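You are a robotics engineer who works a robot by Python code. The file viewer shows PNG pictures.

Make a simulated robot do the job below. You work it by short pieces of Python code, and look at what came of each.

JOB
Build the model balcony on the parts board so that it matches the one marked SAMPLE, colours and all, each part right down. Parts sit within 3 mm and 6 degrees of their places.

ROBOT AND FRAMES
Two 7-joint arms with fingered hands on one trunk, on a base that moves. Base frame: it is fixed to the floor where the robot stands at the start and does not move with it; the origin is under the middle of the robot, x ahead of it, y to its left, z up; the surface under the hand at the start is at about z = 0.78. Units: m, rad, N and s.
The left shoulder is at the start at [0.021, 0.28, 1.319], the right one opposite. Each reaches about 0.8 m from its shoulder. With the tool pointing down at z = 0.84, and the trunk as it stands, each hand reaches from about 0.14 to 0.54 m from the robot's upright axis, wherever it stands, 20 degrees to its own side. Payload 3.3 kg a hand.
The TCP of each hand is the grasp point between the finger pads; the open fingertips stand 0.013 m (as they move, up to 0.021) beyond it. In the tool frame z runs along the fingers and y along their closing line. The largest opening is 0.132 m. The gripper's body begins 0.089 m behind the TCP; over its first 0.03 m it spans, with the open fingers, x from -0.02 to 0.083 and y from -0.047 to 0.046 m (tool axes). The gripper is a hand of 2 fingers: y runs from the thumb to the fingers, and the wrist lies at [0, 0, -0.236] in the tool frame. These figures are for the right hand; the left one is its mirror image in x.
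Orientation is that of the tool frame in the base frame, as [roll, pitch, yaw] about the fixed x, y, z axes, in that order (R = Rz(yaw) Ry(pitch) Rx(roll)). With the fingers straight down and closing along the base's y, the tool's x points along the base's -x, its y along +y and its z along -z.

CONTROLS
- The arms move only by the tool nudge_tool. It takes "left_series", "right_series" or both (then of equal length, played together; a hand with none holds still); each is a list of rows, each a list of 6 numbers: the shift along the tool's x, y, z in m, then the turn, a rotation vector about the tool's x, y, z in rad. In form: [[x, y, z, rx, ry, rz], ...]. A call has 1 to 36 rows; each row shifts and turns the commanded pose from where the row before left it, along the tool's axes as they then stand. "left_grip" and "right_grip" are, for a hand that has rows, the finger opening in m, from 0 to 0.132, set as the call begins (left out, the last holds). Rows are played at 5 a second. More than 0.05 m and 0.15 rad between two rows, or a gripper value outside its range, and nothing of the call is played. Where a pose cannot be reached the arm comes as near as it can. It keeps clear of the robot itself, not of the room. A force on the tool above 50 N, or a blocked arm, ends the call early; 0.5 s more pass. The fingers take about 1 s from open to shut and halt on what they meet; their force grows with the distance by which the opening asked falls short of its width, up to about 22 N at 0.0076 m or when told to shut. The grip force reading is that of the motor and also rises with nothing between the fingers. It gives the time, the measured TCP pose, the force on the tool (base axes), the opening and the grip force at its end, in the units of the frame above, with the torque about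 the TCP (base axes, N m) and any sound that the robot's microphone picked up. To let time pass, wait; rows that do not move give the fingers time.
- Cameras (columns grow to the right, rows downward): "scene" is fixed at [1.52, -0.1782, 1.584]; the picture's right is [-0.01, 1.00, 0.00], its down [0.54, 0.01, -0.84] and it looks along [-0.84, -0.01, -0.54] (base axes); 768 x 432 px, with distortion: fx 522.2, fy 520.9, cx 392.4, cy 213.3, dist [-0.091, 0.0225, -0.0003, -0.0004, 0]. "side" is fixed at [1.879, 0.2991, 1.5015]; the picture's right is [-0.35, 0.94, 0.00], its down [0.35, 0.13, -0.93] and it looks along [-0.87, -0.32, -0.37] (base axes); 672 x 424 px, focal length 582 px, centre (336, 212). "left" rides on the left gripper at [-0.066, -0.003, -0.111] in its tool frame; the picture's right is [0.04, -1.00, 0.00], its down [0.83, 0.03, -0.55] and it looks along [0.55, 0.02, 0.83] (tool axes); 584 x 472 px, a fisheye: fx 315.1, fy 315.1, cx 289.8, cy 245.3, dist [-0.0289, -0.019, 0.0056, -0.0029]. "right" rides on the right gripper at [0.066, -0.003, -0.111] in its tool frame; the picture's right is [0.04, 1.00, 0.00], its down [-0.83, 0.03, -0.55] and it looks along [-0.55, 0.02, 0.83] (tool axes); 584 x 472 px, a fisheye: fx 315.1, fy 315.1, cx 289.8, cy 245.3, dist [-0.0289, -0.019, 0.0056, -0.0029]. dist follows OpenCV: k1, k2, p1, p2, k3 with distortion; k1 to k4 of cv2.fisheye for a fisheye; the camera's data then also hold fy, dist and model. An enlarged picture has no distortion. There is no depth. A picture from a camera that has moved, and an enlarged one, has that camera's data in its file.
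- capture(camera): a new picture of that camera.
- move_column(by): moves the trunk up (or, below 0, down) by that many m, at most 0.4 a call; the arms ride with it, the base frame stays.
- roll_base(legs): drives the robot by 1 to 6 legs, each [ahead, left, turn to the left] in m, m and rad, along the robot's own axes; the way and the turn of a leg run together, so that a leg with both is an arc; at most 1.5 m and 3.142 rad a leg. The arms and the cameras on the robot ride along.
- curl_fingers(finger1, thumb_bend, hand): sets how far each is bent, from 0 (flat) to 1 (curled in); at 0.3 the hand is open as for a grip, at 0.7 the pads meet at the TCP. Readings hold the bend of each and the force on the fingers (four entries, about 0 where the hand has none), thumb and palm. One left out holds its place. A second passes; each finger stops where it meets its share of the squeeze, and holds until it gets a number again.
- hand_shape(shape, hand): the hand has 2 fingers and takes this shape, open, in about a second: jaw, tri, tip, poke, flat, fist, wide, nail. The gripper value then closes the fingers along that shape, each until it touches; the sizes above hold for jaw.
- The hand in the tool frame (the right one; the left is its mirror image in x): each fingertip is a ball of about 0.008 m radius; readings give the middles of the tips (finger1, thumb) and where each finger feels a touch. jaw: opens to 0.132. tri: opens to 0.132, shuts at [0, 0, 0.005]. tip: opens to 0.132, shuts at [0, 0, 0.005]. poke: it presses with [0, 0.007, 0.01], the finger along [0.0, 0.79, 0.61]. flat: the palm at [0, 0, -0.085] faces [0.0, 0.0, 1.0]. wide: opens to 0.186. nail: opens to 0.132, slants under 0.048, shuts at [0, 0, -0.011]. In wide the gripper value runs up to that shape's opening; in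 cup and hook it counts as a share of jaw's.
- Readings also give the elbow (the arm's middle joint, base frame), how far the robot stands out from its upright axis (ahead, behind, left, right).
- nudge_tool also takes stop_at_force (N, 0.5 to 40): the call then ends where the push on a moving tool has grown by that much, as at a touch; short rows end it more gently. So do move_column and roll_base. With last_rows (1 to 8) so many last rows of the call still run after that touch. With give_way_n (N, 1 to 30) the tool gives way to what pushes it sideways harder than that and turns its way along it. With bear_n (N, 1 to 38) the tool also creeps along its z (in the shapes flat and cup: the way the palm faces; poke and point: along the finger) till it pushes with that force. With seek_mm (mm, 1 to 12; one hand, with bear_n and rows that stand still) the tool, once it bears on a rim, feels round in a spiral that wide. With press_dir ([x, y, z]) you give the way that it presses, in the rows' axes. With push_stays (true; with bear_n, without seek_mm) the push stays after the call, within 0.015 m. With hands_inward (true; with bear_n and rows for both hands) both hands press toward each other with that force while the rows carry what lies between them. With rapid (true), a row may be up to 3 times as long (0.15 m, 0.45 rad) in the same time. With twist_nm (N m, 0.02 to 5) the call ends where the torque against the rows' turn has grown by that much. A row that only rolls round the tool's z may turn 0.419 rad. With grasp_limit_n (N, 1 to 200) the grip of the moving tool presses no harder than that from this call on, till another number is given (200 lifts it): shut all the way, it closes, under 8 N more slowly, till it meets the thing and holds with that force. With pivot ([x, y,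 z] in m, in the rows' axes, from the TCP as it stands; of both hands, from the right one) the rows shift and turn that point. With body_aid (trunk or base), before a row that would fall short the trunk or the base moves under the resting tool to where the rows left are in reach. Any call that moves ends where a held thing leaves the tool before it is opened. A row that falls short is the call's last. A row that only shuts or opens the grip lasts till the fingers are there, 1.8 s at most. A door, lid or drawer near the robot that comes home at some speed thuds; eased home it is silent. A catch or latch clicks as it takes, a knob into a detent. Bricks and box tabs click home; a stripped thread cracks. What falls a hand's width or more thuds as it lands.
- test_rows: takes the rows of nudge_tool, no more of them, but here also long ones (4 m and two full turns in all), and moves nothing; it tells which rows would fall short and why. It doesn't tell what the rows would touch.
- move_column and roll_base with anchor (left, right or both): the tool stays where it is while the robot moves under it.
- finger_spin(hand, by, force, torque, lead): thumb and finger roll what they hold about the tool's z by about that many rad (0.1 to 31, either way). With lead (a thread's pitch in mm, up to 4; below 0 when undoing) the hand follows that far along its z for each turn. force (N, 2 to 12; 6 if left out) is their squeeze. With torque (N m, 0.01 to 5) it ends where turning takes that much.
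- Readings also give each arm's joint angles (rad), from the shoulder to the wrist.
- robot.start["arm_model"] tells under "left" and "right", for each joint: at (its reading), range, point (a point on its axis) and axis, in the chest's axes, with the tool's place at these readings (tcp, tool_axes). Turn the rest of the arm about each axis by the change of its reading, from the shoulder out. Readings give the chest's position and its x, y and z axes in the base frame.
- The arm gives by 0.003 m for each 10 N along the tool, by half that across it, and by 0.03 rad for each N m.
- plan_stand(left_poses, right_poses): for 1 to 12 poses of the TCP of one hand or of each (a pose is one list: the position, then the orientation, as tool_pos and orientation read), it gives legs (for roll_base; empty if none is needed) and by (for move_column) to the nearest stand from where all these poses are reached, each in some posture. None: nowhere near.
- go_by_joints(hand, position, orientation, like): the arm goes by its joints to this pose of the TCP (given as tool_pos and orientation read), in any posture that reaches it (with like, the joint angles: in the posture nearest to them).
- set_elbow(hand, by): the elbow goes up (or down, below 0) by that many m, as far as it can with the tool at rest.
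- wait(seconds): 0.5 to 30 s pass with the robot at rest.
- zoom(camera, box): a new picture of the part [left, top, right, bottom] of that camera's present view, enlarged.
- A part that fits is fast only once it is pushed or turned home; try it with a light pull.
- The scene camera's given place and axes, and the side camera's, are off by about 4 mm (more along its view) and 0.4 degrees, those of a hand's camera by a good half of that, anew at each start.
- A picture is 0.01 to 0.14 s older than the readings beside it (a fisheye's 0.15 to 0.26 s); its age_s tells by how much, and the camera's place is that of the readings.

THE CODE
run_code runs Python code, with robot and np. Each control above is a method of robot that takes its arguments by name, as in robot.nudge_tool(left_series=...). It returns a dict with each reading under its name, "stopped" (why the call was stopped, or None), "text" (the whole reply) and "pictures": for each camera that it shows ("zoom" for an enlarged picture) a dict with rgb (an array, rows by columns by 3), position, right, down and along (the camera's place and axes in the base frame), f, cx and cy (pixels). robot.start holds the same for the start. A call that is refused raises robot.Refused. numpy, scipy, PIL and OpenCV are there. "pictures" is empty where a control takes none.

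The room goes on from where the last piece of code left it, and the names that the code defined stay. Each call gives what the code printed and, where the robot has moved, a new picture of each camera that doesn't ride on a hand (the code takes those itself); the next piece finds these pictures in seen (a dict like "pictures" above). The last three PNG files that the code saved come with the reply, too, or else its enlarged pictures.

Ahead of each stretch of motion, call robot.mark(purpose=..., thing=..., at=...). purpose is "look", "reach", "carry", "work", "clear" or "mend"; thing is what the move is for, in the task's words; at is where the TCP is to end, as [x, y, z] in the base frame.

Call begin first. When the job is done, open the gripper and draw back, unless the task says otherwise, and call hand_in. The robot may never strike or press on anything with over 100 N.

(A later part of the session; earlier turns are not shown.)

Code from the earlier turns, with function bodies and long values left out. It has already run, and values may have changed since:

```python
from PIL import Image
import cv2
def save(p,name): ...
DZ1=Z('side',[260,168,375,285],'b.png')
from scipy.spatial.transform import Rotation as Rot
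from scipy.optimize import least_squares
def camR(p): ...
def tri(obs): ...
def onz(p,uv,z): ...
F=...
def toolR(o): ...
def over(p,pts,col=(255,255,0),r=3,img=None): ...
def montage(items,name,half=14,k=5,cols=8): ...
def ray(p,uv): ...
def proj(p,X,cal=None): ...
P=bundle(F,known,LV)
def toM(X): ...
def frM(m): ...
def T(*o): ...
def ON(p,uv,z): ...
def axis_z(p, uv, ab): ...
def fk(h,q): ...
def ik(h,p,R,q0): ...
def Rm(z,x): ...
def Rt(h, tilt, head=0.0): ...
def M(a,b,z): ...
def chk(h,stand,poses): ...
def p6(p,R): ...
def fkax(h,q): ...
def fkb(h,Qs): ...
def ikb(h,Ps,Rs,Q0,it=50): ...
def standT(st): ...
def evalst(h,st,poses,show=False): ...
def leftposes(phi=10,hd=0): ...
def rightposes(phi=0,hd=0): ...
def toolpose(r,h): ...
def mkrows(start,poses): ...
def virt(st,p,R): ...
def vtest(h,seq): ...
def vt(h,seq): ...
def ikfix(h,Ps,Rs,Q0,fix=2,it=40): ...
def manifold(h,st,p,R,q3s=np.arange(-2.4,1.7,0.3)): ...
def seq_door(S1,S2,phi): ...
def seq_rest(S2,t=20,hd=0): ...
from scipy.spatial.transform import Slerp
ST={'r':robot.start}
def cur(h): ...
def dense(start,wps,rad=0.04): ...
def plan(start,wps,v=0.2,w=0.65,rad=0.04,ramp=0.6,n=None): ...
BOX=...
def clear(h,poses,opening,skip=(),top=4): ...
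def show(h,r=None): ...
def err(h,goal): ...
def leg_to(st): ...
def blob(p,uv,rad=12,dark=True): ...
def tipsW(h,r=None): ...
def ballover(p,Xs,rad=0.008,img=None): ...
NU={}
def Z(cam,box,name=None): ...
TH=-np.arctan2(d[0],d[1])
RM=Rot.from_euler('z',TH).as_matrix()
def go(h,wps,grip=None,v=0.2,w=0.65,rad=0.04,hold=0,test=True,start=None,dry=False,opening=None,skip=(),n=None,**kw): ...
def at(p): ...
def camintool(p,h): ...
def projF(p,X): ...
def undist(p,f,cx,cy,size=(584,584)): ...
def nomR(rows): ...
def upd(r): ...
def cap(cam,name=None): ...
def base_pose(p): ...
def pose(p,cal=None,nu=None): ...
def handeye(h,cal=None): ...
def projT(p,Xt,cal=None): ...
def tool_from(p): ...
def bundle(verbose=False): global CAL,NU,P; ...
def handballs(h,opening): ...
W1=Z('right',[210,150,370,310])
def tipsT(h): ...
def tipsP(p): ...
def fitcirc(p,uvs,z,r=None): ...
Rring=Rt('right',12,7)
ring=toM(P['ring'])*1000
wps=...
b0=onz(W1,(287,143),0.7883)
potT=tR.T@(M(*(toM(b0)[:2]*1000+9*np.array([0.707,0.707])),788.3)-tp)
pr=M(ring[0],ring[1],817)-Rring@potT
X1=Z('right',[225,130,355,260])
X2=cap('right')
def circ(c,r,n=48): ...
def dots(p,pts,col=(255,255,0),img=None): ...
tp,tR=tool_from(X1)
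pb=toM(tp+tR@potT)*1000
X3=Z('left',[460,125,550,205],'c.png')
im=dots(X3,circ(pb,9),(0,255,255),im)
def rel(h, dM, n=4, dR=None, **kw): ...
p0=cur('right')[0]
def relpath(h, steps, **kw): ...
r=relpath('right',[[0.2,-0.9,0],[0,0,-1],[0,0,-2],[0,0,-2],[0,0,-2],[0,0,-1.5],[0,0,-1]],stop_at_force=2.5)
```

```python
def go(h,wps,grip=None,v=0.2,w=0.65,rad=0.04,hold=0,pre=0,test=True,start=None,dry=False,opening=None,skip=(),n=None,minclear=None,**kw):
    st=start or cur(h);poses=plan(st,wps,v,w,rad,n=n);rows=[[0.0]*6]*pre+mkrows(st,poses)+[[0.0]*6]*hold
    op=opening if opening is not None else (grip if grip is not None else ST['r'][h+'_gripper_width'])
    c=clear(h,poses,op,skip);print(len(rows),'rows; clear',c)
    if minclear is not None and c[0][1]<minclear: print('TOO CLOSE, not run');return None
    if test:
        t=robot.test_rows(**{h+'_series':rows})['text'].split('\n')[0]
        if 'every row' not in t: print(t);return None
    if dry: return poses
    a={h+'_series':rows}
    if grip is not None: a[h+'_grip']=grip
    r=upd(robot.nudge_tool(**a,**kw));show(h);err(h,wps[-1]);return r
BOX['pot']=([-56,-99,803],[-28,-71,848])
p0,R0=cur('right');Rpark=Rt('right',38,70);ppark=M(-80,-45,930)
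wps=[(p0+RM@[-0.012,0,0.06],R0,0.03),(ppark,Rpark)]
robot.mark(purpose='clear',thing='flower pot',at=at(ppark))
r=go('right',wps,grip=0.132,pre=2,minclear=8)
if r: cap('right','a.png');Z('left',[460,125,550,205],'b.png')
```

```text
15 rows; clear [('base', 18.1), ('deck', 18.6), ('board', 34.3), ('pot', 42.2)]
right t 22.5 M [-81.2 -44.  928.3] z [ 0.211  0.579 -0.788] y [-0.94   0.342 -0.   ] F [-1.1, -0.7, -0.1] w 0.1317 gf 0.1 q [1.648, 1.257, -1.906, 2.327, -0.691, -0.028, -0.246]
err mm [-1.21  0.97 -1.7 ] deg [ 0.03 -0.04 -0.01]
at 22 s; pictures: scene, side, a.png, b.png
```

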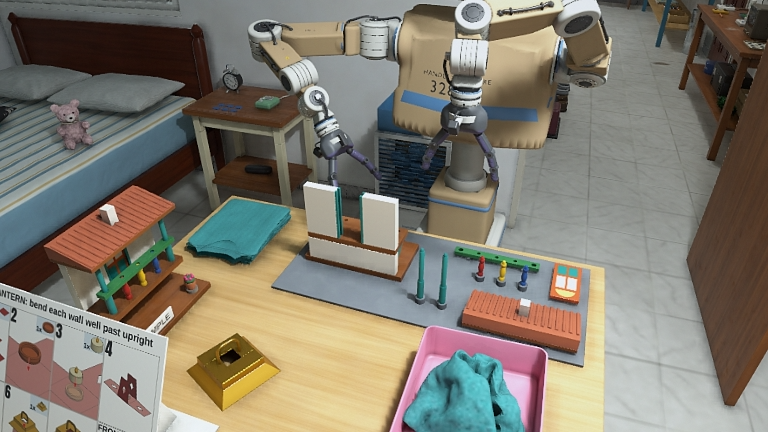

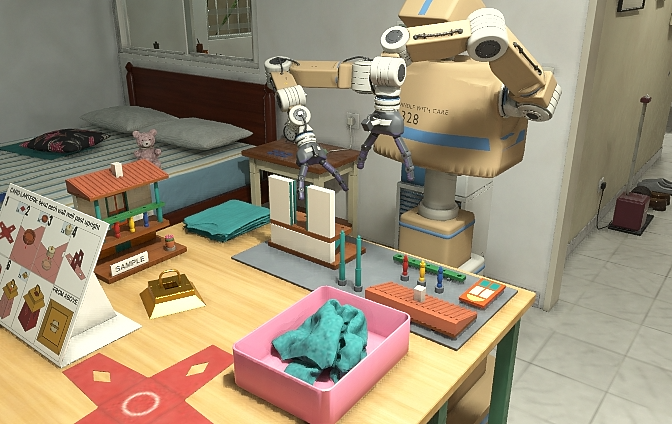

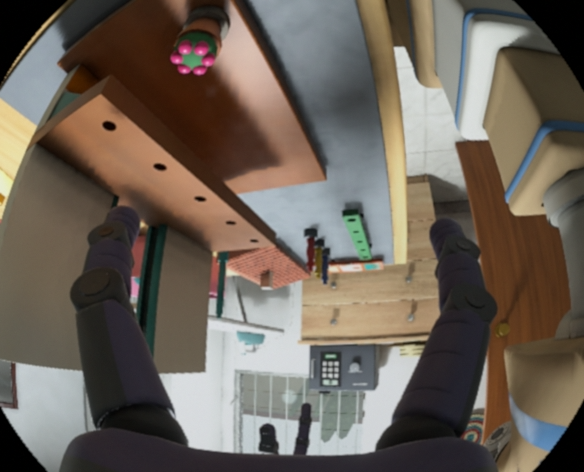

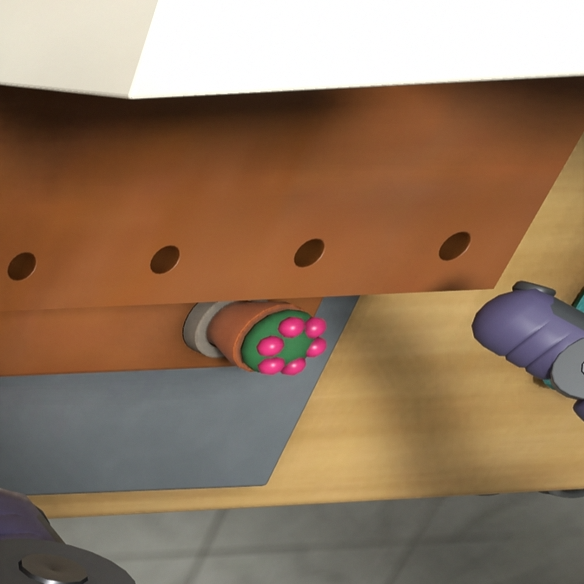

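```python
Y1=Z('right',[150,0,250,90]);Y2=Z('left',[460,125,550,205]);Y3=Z('right',[90,105,270,260])
pc=np.array([-42.2,-84.6,843.0]);bl6=[M(pc[0]+9*np.cos(t),pc[1]+9*np.sin(t),pc[2]) for t in np.radians(np.arange(30,390,60))]
Image.fromarray(np.hstack([over(Y1,bl6),over(Y2,bl6)])).save('a.png')
new=[(k,Y3,blob(Y3,proj(Y3,P[k]),rad)) for k,rad in(('H1',34),('H2',26),('H3',22),('H4',18),('H5',15))]+[(k,Y2,blob(Y2,proj(Y2,P[k]),26)) for k in('H1','H2','H3')]
print([(k,np.round(np.array(uv)-proj(p,P[k]),1)) for k,p,uv in new])
montage([(k+p['cam'],p,uv) for k,p,uv in new],'b.png',half=28,k=2)
```

```text
[('H1', array([ 4.4, 11.6])), ('H2', array([3.8, 8.7])), ('H3', array([3.6, 7.1])), ('H4', array([4.1, 6.6])), ('H5', array([4.5, 6.1])), ('H1', array([-3.9, -1.6])), ('H2', array([-3.8, -1.5])), ('H3', array([-2.8, -1.6]))]
at 22 s; pictures: a.png, b.png
```

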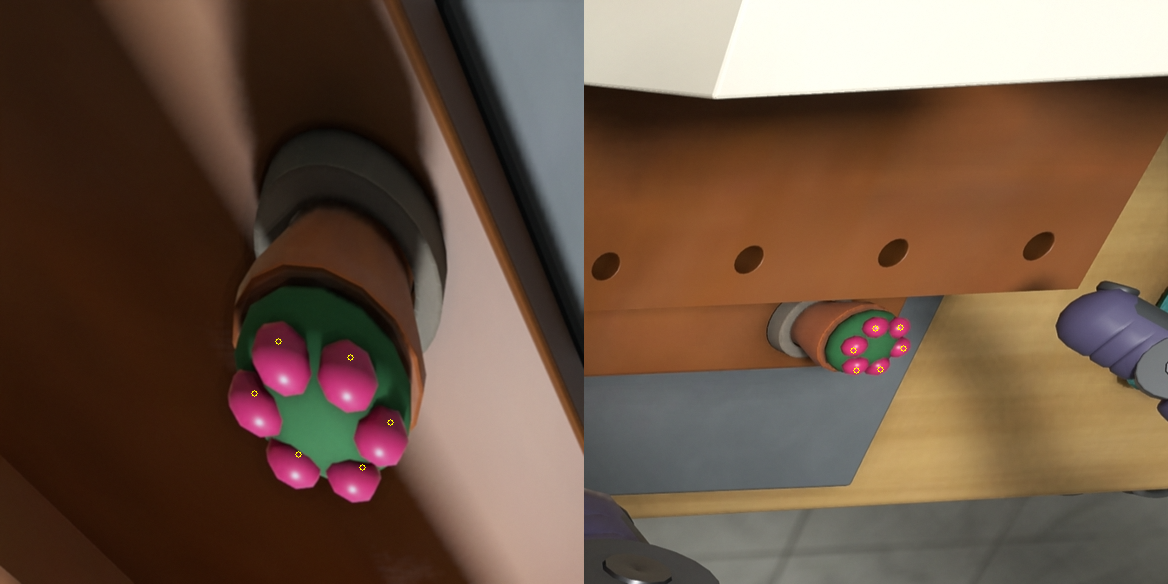

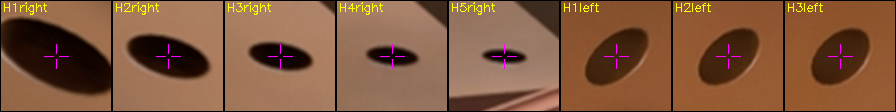

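```python
Y3['sig']=1.2
for k,p,uv in new: F[k].append((p,uv))
bundle()
for k in('d1','d2','d3','d4'): print(k,np.round(toM(P[k])*1000,1))
phi=18;Rd=Rt('left',phi,180)
dc=toM((P['d3']+P['d4'])/2)*1000;print(dc)
pd=M(dc[0]-8,dc[1],799.6)-Rd@np.array([0,-0.0003,0.0048])
wps=[(M(35,440,990),Rt('left',10,180),0.08),(pd+np.array([0,0,0.04])+RM@[0.006,0,0],Rd)]
go('left',wps,grip=0.084,dry=True);go('left',wps+[(pd,Rd)],grip=0.084,dry=True,skip=('door',));
```

```text
scene [ 1.5175 -0.8215 -4.2871] [-0.5286 -0.3187 -0.3894]
side [ 2.8234  1.2858 -4.9323] [-0.0244  0.141   0.138 ]
left [-1.6732 -0.7352  0.437 ] [ 0.0237 -0.057   0.0112]
right [ 1.9269 -1.4289  1.3254] [-0.0532 -0.0752 -0.0381]
('left', 0.0) [ 0.27 -0.05 -0.12] [ 0.36 -0.49  0.33]
('left', 4.0) [-0.08  0.    0.06] [ 0.13  0.2  -0.28]
('left', 22.5) [-0.25 -0.19  0.33] [-0.57  0.51 -0.05]
('right', 0.0) [-0.17  0.07  0.06] [ 0.23 -0.12  0.15]
('right', 4.0) [ 0.08 -0.05  0.02] [-0.11 -0.1   0.17]
('right', 7.6) [-0.12  0.5   0.07] [0.22 0.03 0.17]
('right', 22.5) [ 0.24 -0.48 -1.09] [-0.46  0.34 -0.75]
[[0.3, 1.6], [-7.8, -4.2], [-1.0, 0.2], [1.6, -0.4], [-2.3, -0.3], [2.0, 5.2]]
A [  76.3 -109.5 1003.6] [0.7, 0.8, 0.5]
C [  76.6  110.  1003.5] [1.6, 1.0, 1.7, 1.5, 1.7]
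H5 [ -0.1  90.7 877.8] [1.5, 0.6, 0.8, 0.5, 0.5, 0.6, 1.9]
H1 [ -0.3 -89.7 877.8] [0.3, 0.6, 0.2, 0.4, 0.6, 0.2]
H3 [ -0.1   0.4 877.8] [0.1, 0.4, 0.2, 0.4, 0.4, 0.3]
ring [-42.7 -84.6 811.7] [0.8, 0.3, 0.3, 1.0]
P1 [122.4 185.2 935.5] [0.5, 0.7, 0.7, 1.4]
bY [  2.4 345.3 856.4] [0.3, 0.7, 0.4, 0.2]
d1 [-102.   459.1  803.7] [0.8, 1.5, 1.9, 0.3, 0.9]
d3 [ 22.5 522.2 803.6] [0.6, 0.6, 1.2, 0.8]
pot [ 155.2 -100.   826.5] [0.4, 0.2, 3.3]
d1 [-102.   459.1  803.7]
d2 [-101.8  522.5  803.7]
d3 [ 22.5 522.2 803.6]
d4 [ 22.3 458.2 803.6]
[ 22.4058 490.2307 803.6134]
13 rows; clear [('blue', 25.9), ('door', 31.9), ('roofF', 38.4), ('board', 44.9)]
14 rows; clear [('board', 4.9), ('blue', 24.9), ('roofF', 30.1), ('roofB', 41.9)]
at 22 s; pictures: scene, side
```

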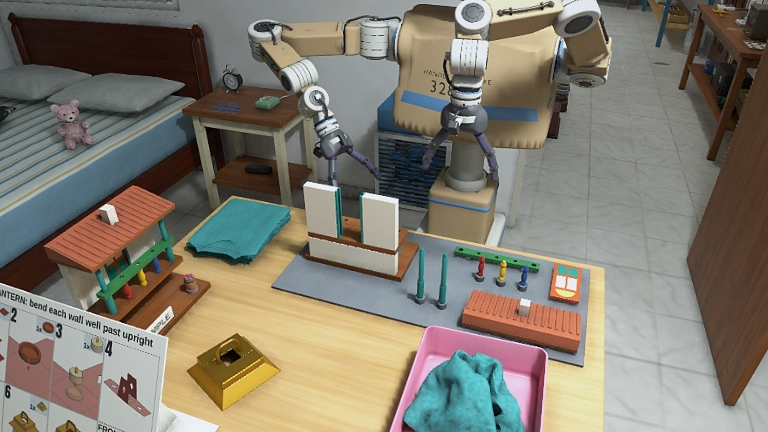

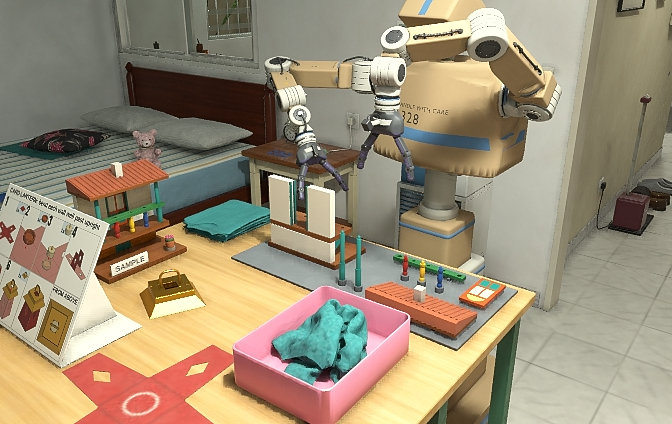

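```python
robot.mark(purpose='reach',thing='door',at=at(pd))
r=go('left',wps,grip=0.084,hold=1,test=False)
D1=Z('left',[170,130,410,370]);D2=Z('side',[430,215,542,310]);
im=over(D1,[P[k] for k in('d1','d2','d3','d4')]);Image.fromarray(ballover(D1,tipsP(D1),img=im)).save('a.png')
Image.fromarray(ballover(D2,tipsW('left'))).save('b.png');print(r['left_fingertips'])
print({k:proj(D1,P[k]) for k in('d1','d2','d3','d4')})
```

```text
14 rows; clear [('blue', 25.9), ('door', 31.9), ('roofF', 38.4), ('board', 44.9)]
left t 26.0 M [ 23.1 487.3 843.8] z [-0.308 -0.001 -0.951] y [ 0.002  1.    -0.002] F [0.1, 0.7, 0.3] w 0.0817 gf 0.0 q [1.684, 0.271, -2.412, 0.951, -1.192, 0.726, -2.484]
err mm [ 1.19 -3.18 -0.37] deg [-0.09 -0.07 -0.11]
[[0.0005, 0.0501, 0.0043], [-0.0001, -0.0494, 0.0044]]
{'d1': array([385.1467, 387.7647]), 'd2': array([214.3567, 393.3308]), 'd3': array([145.2388, 125.5722]), 'd4': array([425.7124, 114.4272])}
at 26 s; pictures: scene, side, a.png, b.png
```

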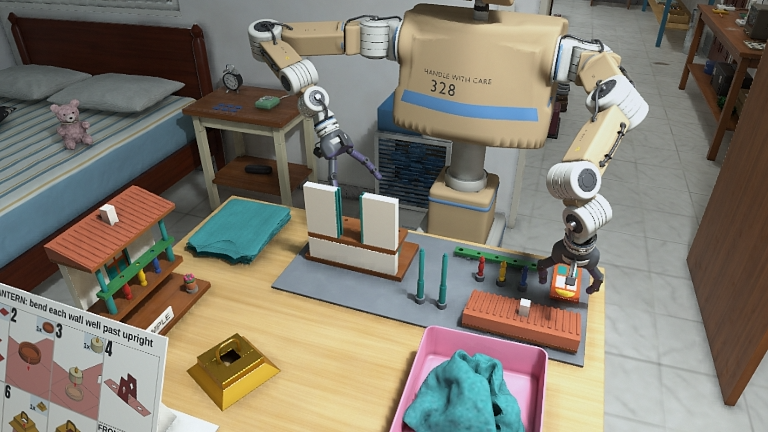

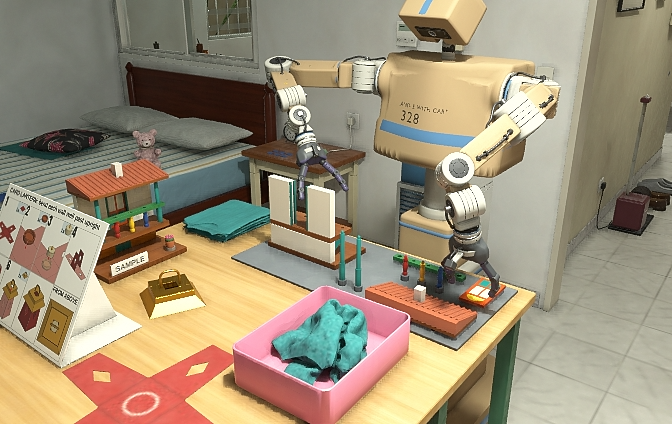

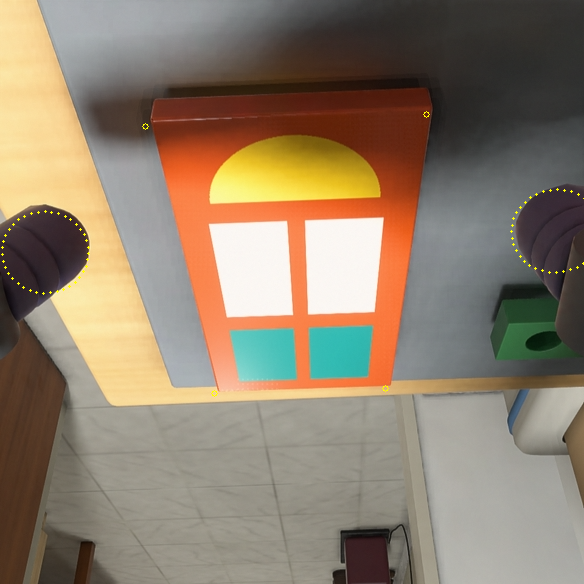

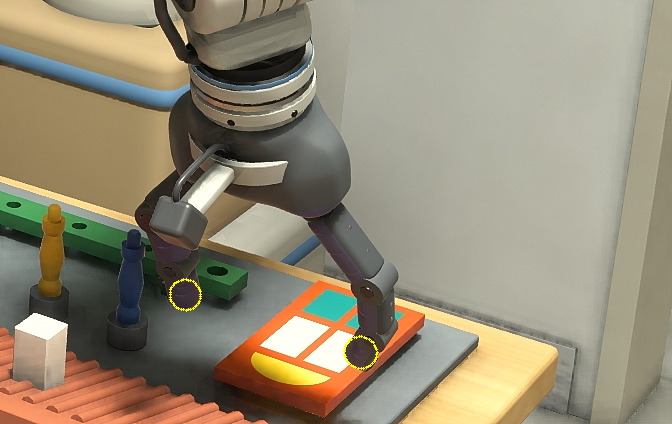

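```python
print(camintool(D1,'left')[0],D1['age_s'])
def pnp(obs,st=0.0012,sr=0.002,verbose=True):
    # obs: (picture, world point, pixel, sigma); all pictures of one hand camera at one stop
    p0=obs[0][0];key=(p0['cam'],p0['stop'])
    def res(x):
        r=[x[:3]/st,x[3:]/sr]
        for p,X,uv,sg in obs:
            o,R=pose(p,None,{key:x});q=(X-o)@R;r.append((q[:2]/q[2]*p['f']+[p['cx'],p['cy']]-uv)/sg)
        return np.concatenate(r)
    s=least_squares(res,np.zeros(6),x_scale=0.001,loss='soft_l1',f_scale=2);NU[key]=s.x
    if verbose: print('pnp',key,np.round(s.x[:3]@RM*1000,2),np.round(s.x[3:]@RM*1000,2),'res',[round(float(np.linalg.norm(proj(p,X)-uv)),1) for p,X,uv,sg in obs])
dobs=[('d1',(390,386.5)),('d2',(218.5,392)),('d3',(151.5,122)),('d4',(432.5,111))]
montage([(k,D1,uv) for k,uv in dobs]+[('rh5',D1,(544,340))],'a.png',half=20,k=5,cols=5)
pnp([(D1,P[k],uv,1.5) for k,uv in dobs]+[(D1,P['rh5'],blob(D1,(544,340),26),1.5)])
tp,tR=tool_from(D1);print(toM(tp)*1000,tR[:,1]@RM)
print(ON(D1,(151.5,122),0.8036),ON(D1,(432.5,111),0.8036), axis_z(D1,(155,99),(22.5,521)),axis_z(D1,(429,88),(22.3,459.5)))
```

```text
[ -66.04   -1.96 -111.76] 0.193
pnp ('left', 26.0) [-0.6   1.41  0.34] [ 0.01  0.19 -0.89] res [0.8, 0.5, 0.2, 0.2, 1.6]
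[ 22.454  489.2356 844.4616] [ 0.0028  1.     -0.0014]
[ 22.6 522.2 803.6] [ 22.2 458.2 803.6] (np.float64(795.6), -1.29) (np.float64(795.8), 1.59)
at 26 s; pictures: a.png
```

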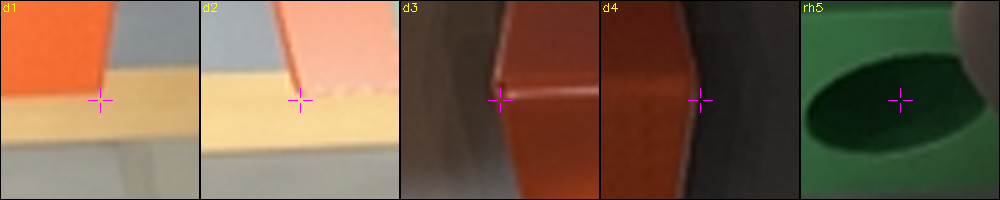

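```python
dobs=[('d1',(390.5,384.5)),('d2',(218,390)),('d3',(151,120)),('d4',(431,108.5))]
pnp([(D1,P[k],uv,1.5) for k,uv in dobs])
tp,tR=tool_from(D1)
pd=M(dc[0]-8,dc[1],799.8)-Rd@np.array([0,0.0003,0.0043])
r=go('left',[(pd,Rd)],start=(tp,tR),v=0.07,hold=1,test=False,skip=('door',))
D3=Z('left',[170,150,410,390]);D4=Z('side',[440,250,552,320]);D5=Z('scene',[505,248,633,320])
im=over(D3,[P[k] for k in('d1','d2','d3','d4')]);Image.fromarray(ballover(D3,tipsP(D3),img=im)).save('a.png')
Image.fromarray(ballover(D4,tipsW('left'))).save('b.png');Image.fromarray(ballover(D5,tipsW('left'))).save('c.png')
print({k:proj(D3,P[k]) for k in('d1','d2','d3','d4')},[toM(t)*1000 for t in tipsP(D3)])
```

```text
pnp ('left', 26.0) [-0.81  1.2   0.78] [ 0.36  0.36 -1.02] res [1.4, 0.1, 0.3, 0.7]
7 rows; clear [('board', 4.6), ('blue', 25.0), ('roofF', 30.2), ('roofB', 41.7)]
left t 27.5 M [ 18.5 489.8 804.2] z [-0.307 -0.002 -0.952] y [ 0.001  1.    -0.002] F [1.0, 0.0, 0.8] w 0.0816 gf 0.1 q [1.583, 0.257, -2.426, 0.887, -1.121, 0.703, -2.47]
err mm [ 2.72 -0.12  0.31] deg [-0.14 -0.12 -0.03]
{'d1': array([400.2954, 430.4032]), 'd2': array([212.1186, 436.1494]), 'd3': array([126.6067, 191.0862]), 'd4': array([462.7957, 178.7539])} [array([ 16.7427, 539.3665, 799.7992]), array([ 17.15  , 439.8655, 799.7614])]
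at 28 s; pictures: scene, side, a.png, b.png, c.png
```

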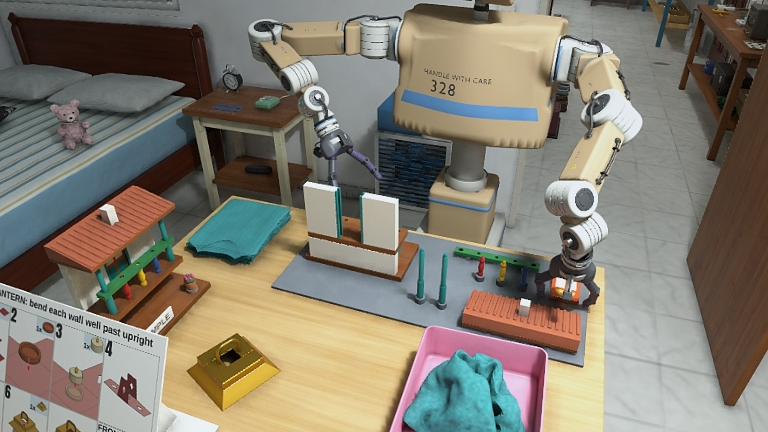

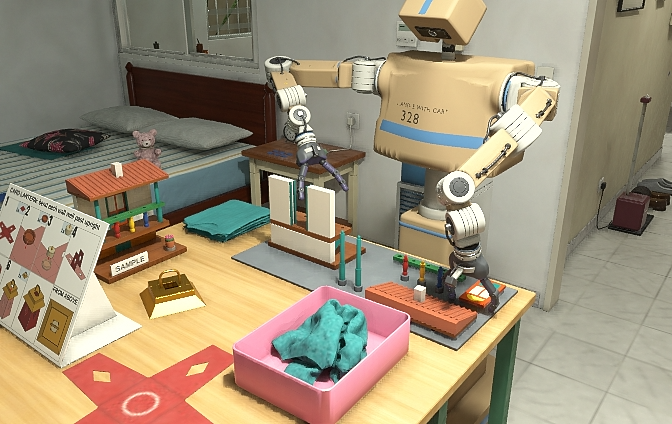

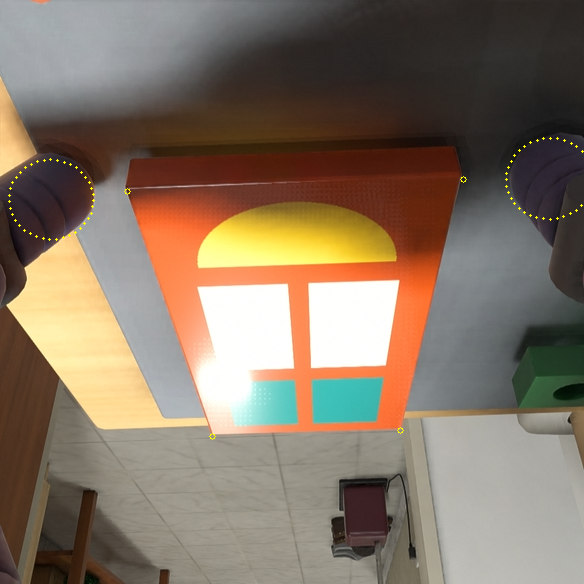

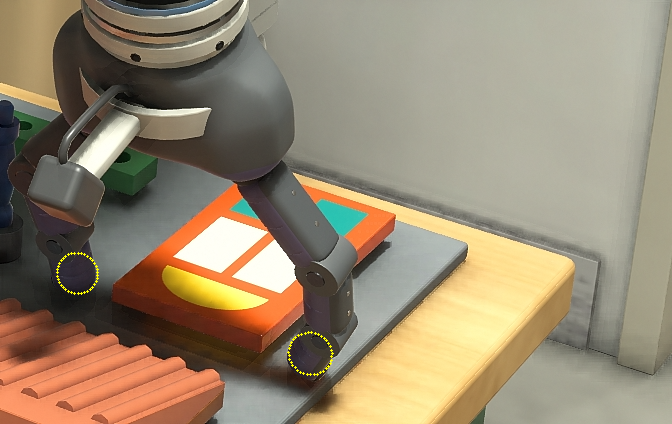

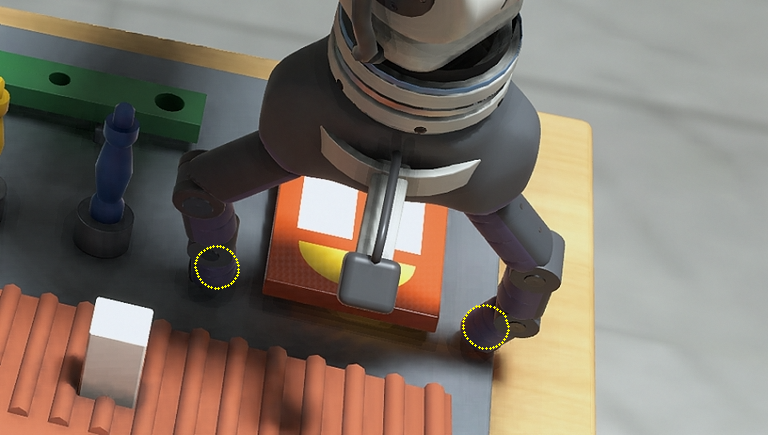

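```python
dobs=[('d1',(402,429.5)),('d2',(214,435)),('d3',(127.5,189)),('d4',(462,176.5))]
montage([(k,D3,uv) for k,uv in dobs],'b.png',half=20,k=5,cols=4)
pnp([(D3,P[k],uv,1.5) for k,uv in dobs]);tm=np.mean([toM(t)*1000 for t in tipsP(D3)],0);print(tm)
dd=np.array([dc[0]-7.5,dc[1],799.8])-tm;print(dd)
assert np.abs(dd).max()<4
r=rel('left',dd,n=1,hold=1,left_grip=0.072)
r=upd(robot.nudge_tool(left_series=[[0]*6],left_grip=0.0));show('left');print(r['left_finger forces'],r['left_fingertips'])
D6=Z('left',[170,150,410,390]);im=over(D6,[P[k] for k in('d1','d2','d3','d4')]);Image.fromarray(ballover(D6,tipsP(D6),img=im)).save('a.png')
D7=Z('side',[440,250,552,320],'c.png')
```

```text
pnp ('left', 27.5) [-0.05  0.    0.5 ] [ 0.05 -0.27 -1.24] res [1.1, 1.0, 0.3, 1.1]
[ 16.9218 489.7429 800.2488]
[-2.016   0.4878 -0.4488]
left t 28.4 M [ 16.3 489.4 802.3] z [-0.307 -0.001 -0.952] y [ 0.001  1.    -0.002] F [-0.2, -0.5, 0.7] w 0.0599 gf 0.1 q [1.585, 0.265, -2.416, 0.906, -1.122, 0.686, -2.464]
left t 29.1 M [ 16.3 489.4 802.4] z [-0.307 -0.003 -0.952] y [ 0.     1.    -0.003] F [0.0, 1.1, 0.6] w 0.0578 gf 22.7 q [1.587, 0.265, -2.416, 0.906, -1.122, 0.688, -2.464]
[21.1, 0.1, 0.1, 0.1, 20.2, 0.0] [[0.0002, 0.0366, 0.0045], [0.0001, -0.0378, 0.0046]]
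at 29 s; pictures: scene, side, b.png, a.png, c.png
```

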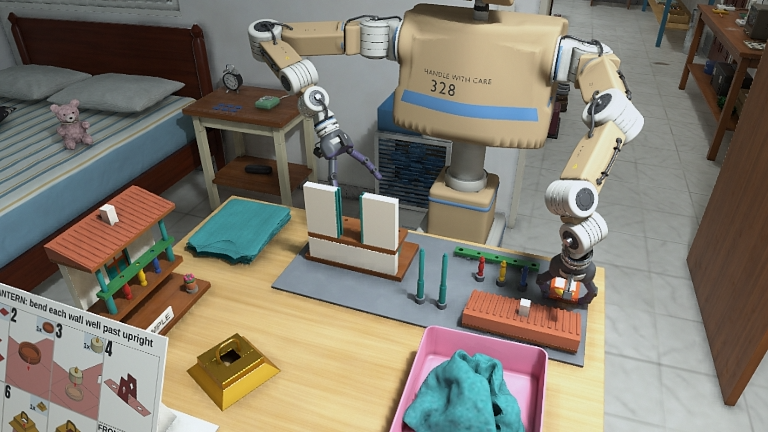

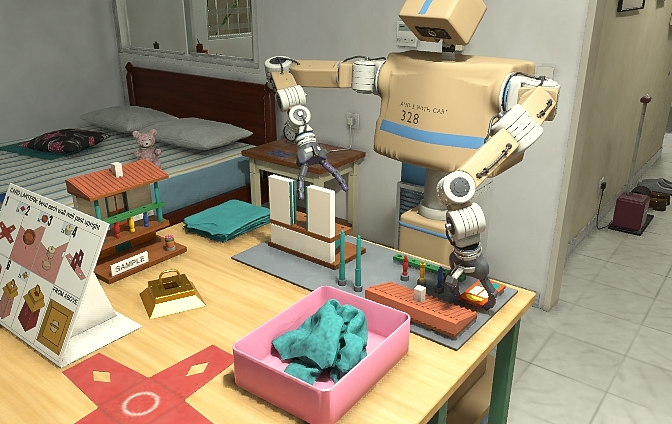

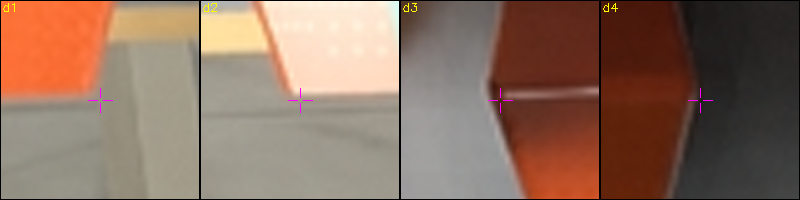

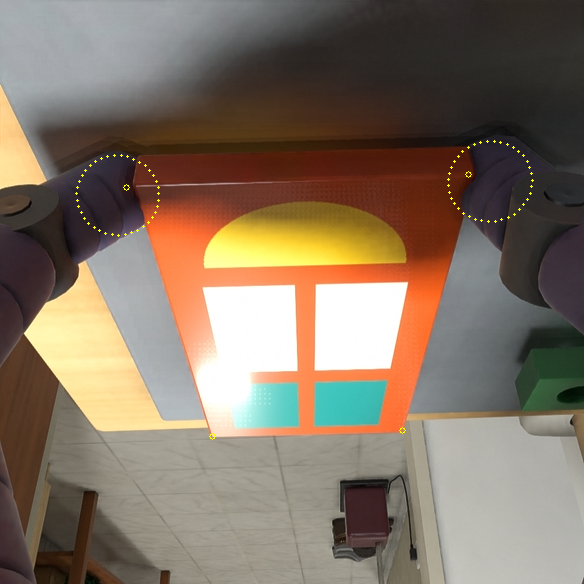

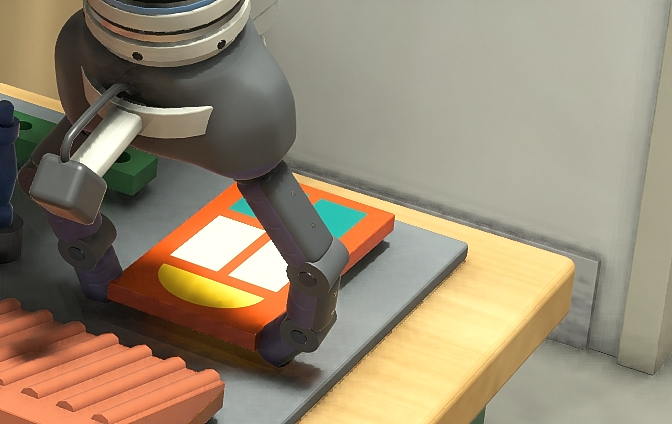

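```python
robot.mark(purpose='carry',thing='door',at=at(M(67,0,1012)))
p0,R0=cur('left')
r=go('left',[(p0+np.array([0,0,0.035]),R0)],v=0.06,hold=1,test=False,skip=('door',));print(r['left_finger forces'],r['left_fingertips'],r['left_torque'])
D8=Z('left',[170,150,410,390],'a.png');D9=Z('side',[440,235,552,315],'b.png')
```

```text
7 rows; clear [('board', 4.0), ('blue', 28.8), ('roofF', 29.6), ('roofB', 41.4)]
left t 30.6 M [ 15.9 490.5 838.2] z [-0.311  0.001 -0.95 ] y [0.001 1.    0.001] F [0.3, -0.1, -0.7] w 0.0578 gf 22.4 q [1.677, 0.293, -2.4, 0.991, -1.183, 0.695, -2.463]
err mm [-0.38  1.14  0.8 ] deg [ 0.23  0.23 -0.02]
[20.9, 0.0, 0.1, 0.0, 21.1, 0.1] [[0.0002, 0.0366, 0.0045], [0.0001, -0.0378, 0.0046]] [0.0, 0.01, 0.0]
at 31 s; pictures: scene, side, a.png, b.png
```

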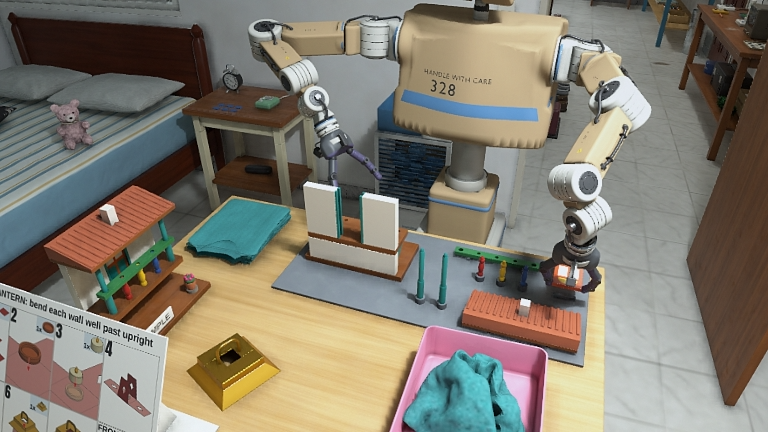

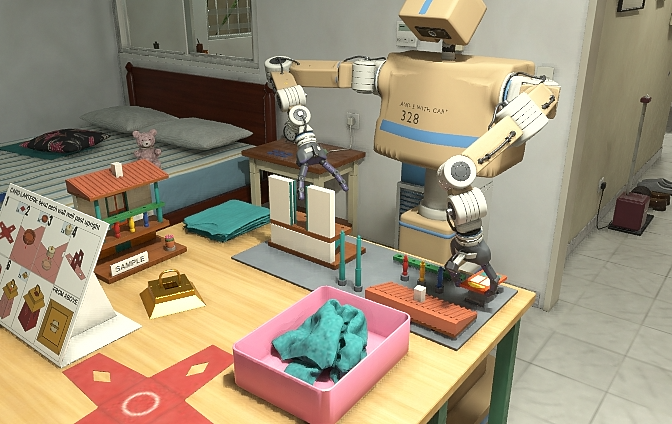

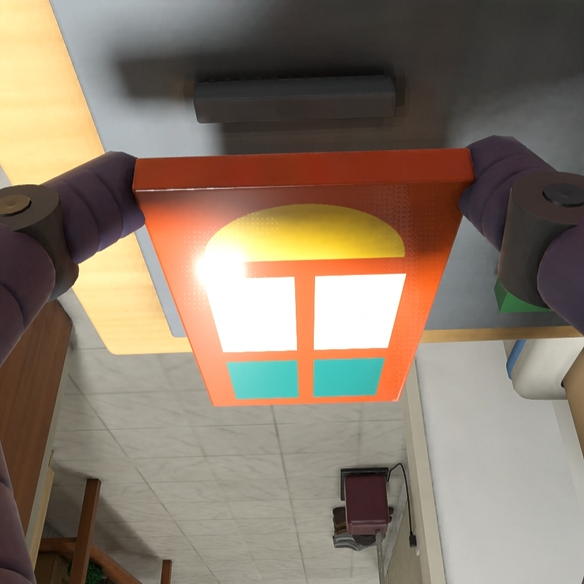

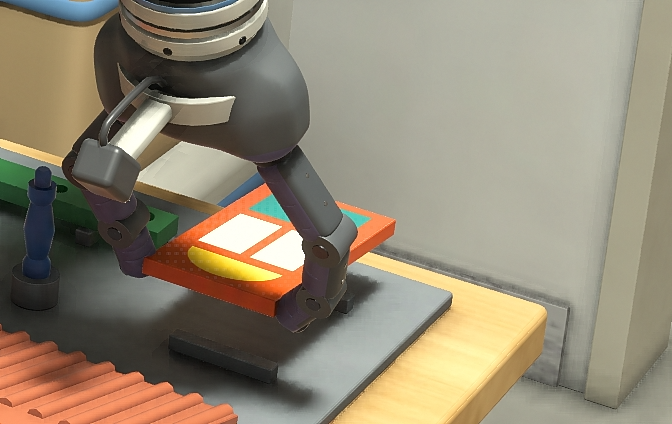

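```python
DL,DW,DT=0.1243,0.0637,0.008
# door frame: origin in the middle of the top end; axes as the model's when the door stands (painted face to -x)
DC={'d3':[-DT/2,DW/2,0],'d4':[-DT/2,-DW/2,0],'d2':[-DT/2,DW/2,-DL],'d1':[-DT/2,-DW/2,-DL],'t3':[DT/2,DW/2,0],'t4':[DT/2,-DW/2,0],'b2':[DT/2,DW/2,-DL],'b1':[DT/2,-DW/2,-DL]}
DC={k:np.array(v) for k,v in DC.items()}
def fitbody(obs,init,verbose=True):
    # obs: (picture, body point, pixel, sigma); returns world pose of the body
    def mk(x): return init[0]+x[:3],Rot.from_rotvec(x[3:]).as_matrix()@init[1]
    def res(x):
        o,R=mk(x);return np.concatenate([(proj(p,o+R@X)-uv)/sg for p,X,uv,sg in obs]+[x[:3]/0.02,x[3:]/0.3])
    s=least_squares(res,np.zeros(6),x_scale=0.001);o,R=mk(s.x)
    if verbose: print('body',np.round(toM(o)*1000,1),'rot',np.round(np.degrees(Rot.from_matrix(RM.T@R).as_rotvec()),2),'res',[round(float(np.linalg.norm(proj(p,o+R@X)-uv)),1) for p,X,uv,sg in obs])
    return o,R
init=(M(22,490,835),RM@Rot.from_euler('y',85,degrees=True).as_matrix())
o,R=fitbody([(D8,DC[k],uv,1.0) for k,uv in(('d3',(133,190.5)),('d4',(473,179)),('t3',(136,159)),('t4',(470,148)),('d2',(214.5,406)),('d1',(398.5,401)))],init)
tp,tR=tool_from(D8);doorT=(tR.T@(o-tp),tR.T@R);print(doorT[0]*1000)
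def tool_for(body,T_):
    R=body[1]@T_[1].T;return body[0]-R@T_[0],R
SD=(-500,-150,0)
x,y,th=ST['r']['robot x, y, heading'];now=toM([x,y,0])*1000;shift=np.array([SD[0]-now[0],SD[1]-now[1],0]);print(shift)
g=tool_for((M(67-shift[0],0-shift[1],1003.5+124.3+18),RM),doorT);print(toM(g[0])*1000,g[1][:,2]@RM)
p0,R0=cur('left')
mid=Slerp([0,1],Rot.from_matrix([R0,g[1]]))(0.45).as_matrix()
wps=[(M(50,470,960),mid,0.1),g]
poses=go('left',wps,dry=True,skip=('door',))
if poses: print([np.round(toM(p+R@(doorT[0]+doorT[1]@np.array([0,0,-DL])))*1000) for p,R in poses[::2]])
rows=mkrows(cur('left'),wps+[(g[0]-np.array([0,0,0.06]),g[1]),(g[0]-np.array([0,0,0.127]),g[1])]);print(robot.test_rows(left_series=rows)['text'])
```

```text
body [ 21.9 490.1 836.2] rot [ 1.01 85.06 -0.3 ] res [0.9, 2.2, 1.5, 2.6, 0.9, 1.0]
[-6.5773 -0.7999  0.2126]
[-105.6267 -309.7802    0.    ]
[ 169.8497  310.513  1139.8253] [ 0.9195 -0.0102 -0.393 ]
15 rows; clear [('blue', 32.5), ('board', 41.0), ('roofF', 42.0), ('chim', 78.8)]
[array([-101.,  491.,  826.]), array([-87., 485., 838.]), array([-61., 476., 857.]), array([-21., 453., 884.]), array([ 34., 414., 919.]), array([ 95., 368., 961.]), array([ 155.,  323., 1007.]), array([ 173.,  310., 1022.])]
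Traceback (most recent call last):
  File "code60", line 27, in <module>
    rows=mkrows(cur('left'),wps+[(g[0]-np.array([0,0,0.06]),g[1]),(g[0]-np.array([0,0,0.127]),g[1])]);print(robot.test_rows(left_series=rows)['text'])
  File "code24", line 5, in mkrows
    for p,R in poses:
        ^^^
ValueError: too many values to unpack (expected 2)
at 31 s; pictures: scene, side
```

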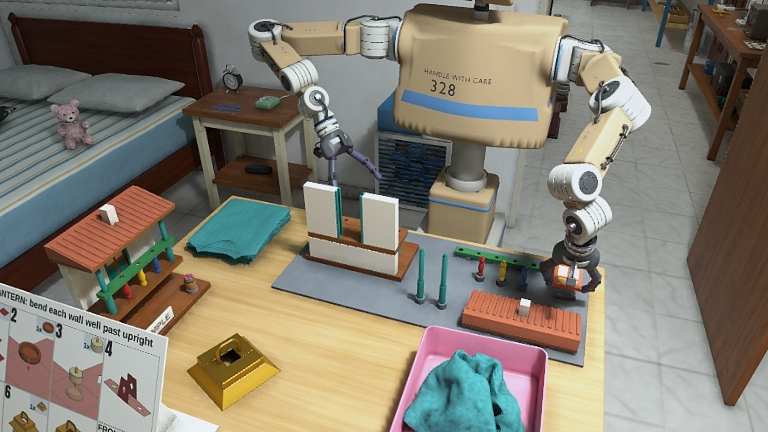

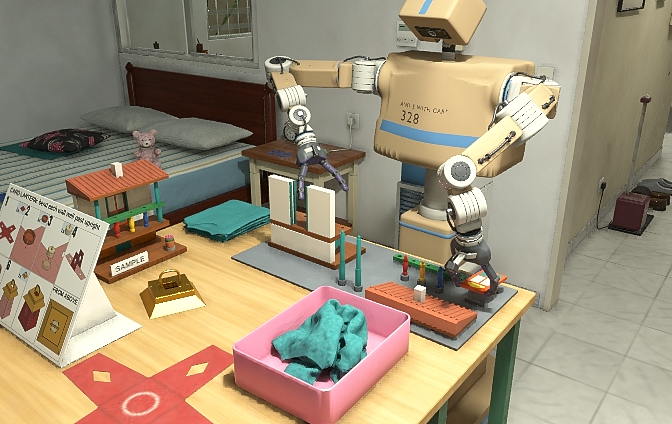

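```python
rows=mkrows(cur('left'),poses+[(g[0]-np.array([0,0,0.06]),g[1]),(g[0]-np.array([0,0,0.13]),g[1])]);t=robot.test_rows(left_series=rows)['text'];print(t)
if 'every row' in t:
    r=go('left',wps,test=False,skip=('door',),v=0.18,w=0.6);del BOX['door']
    print(r['left_finger forces'],r['left_fingertips'])
    E1=Z('left',[170,130,410,370],'a.png')
    u=proj(DZ1,cur('left')[0]);print(u)
```

```text
every row is in reach
left fingertips at the last pose, as now bent (base frame): [[0.754, 0.003, 1.007], [0.73, -0.067, 1.008]]
16 rows; clear [('blue', 32.5), ('board', 40.9), ('roofF', 42.0), ('chim', 78.8)]
left t 34.4 M [ 170.2  311.7 1139.8] z [ 0.92  -0.006 -0.392] y [ 0.     1.    -0.014] F [0.0, -0.1, -0.5] w 0.0574 gf 22.5 q [2.155, 0.23, -1.984, 1.915, -1.25, -0.733, -1.447]
err mm [ 0.33  1.18 -0.03] deg [-0.02 -0.08  0.29]
[20.9, 0.1, 0.0, 0.1, 20.9, 0.1] [[0.0002, 0.0366, 0.0045], [0.0001, -0.0378, 0.0046]]
[546.4333 -13.253 ]
at 34 s; pictures: scene, side, a.png
```

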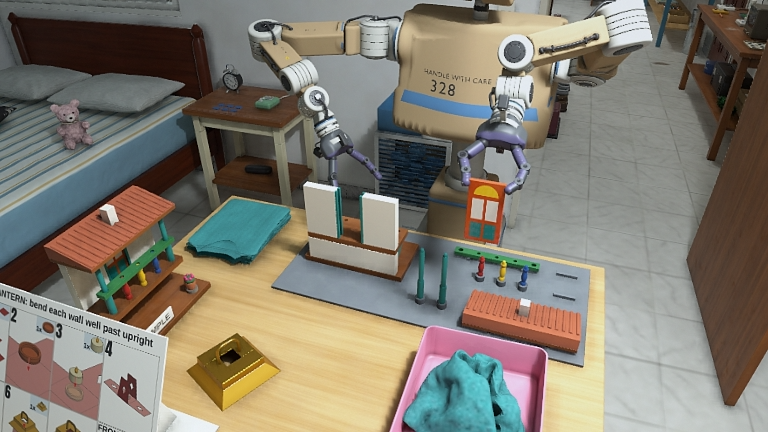

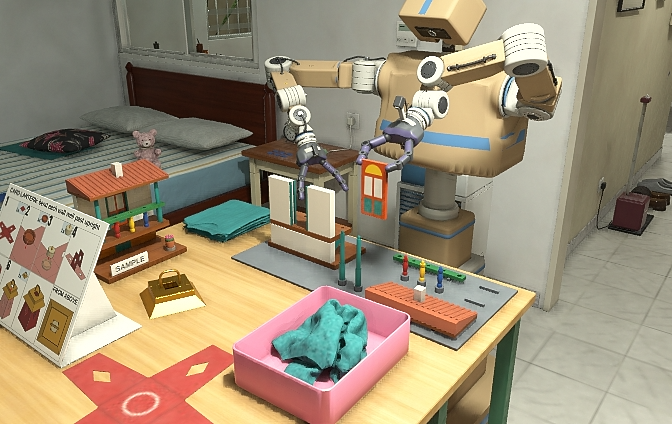

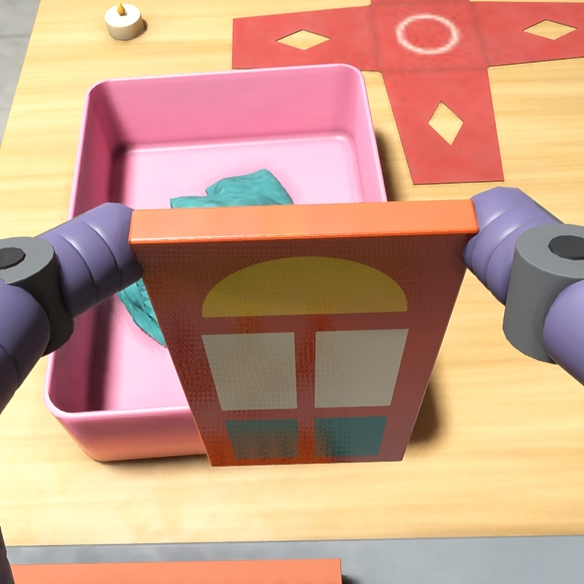

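```python
r=upd(robot.roll_base(legs=[leg_to(SD)]));x,y,th=r['robot x, y, heading'];print(toM([x,y,0])*1000,np.degrees(th-TH));show('left');show('right')
E2=Z('left',[200,150,380,370],'a.png');E3=Z('scene',[290,125,418,225],'b.png');E4=Z('side',[250,120,362,200],'c.png')
```

```text
[-499.0494 -148.4359    0.    ] -0.38684519322453687
left t 36.8 M [  66.1    5.1 1136.9] z [ 0.919 -0.001 -0.394] y [-0.005  1.    -0.013] F [0.6, -0.2, -0.6] w 0.0574 gf 21.9 q [2.162, 0.274, -1.99, 1.962, -1.248, -0.75, -1.438]
right t 36.8 M [-183.9 -351.7  926.6] z [ 0.208  0.576 -0.791] y [-0.94   0.341  0.001] F [-0.4, 0.1, 0.5] w 0.1317 gf 0.1 q [1.655, 1.227, -1.901, 2.36, -0.705, -0.07, -0.201]
at 37 s; pictures: scene, side, a.png, b.png, c.png
```

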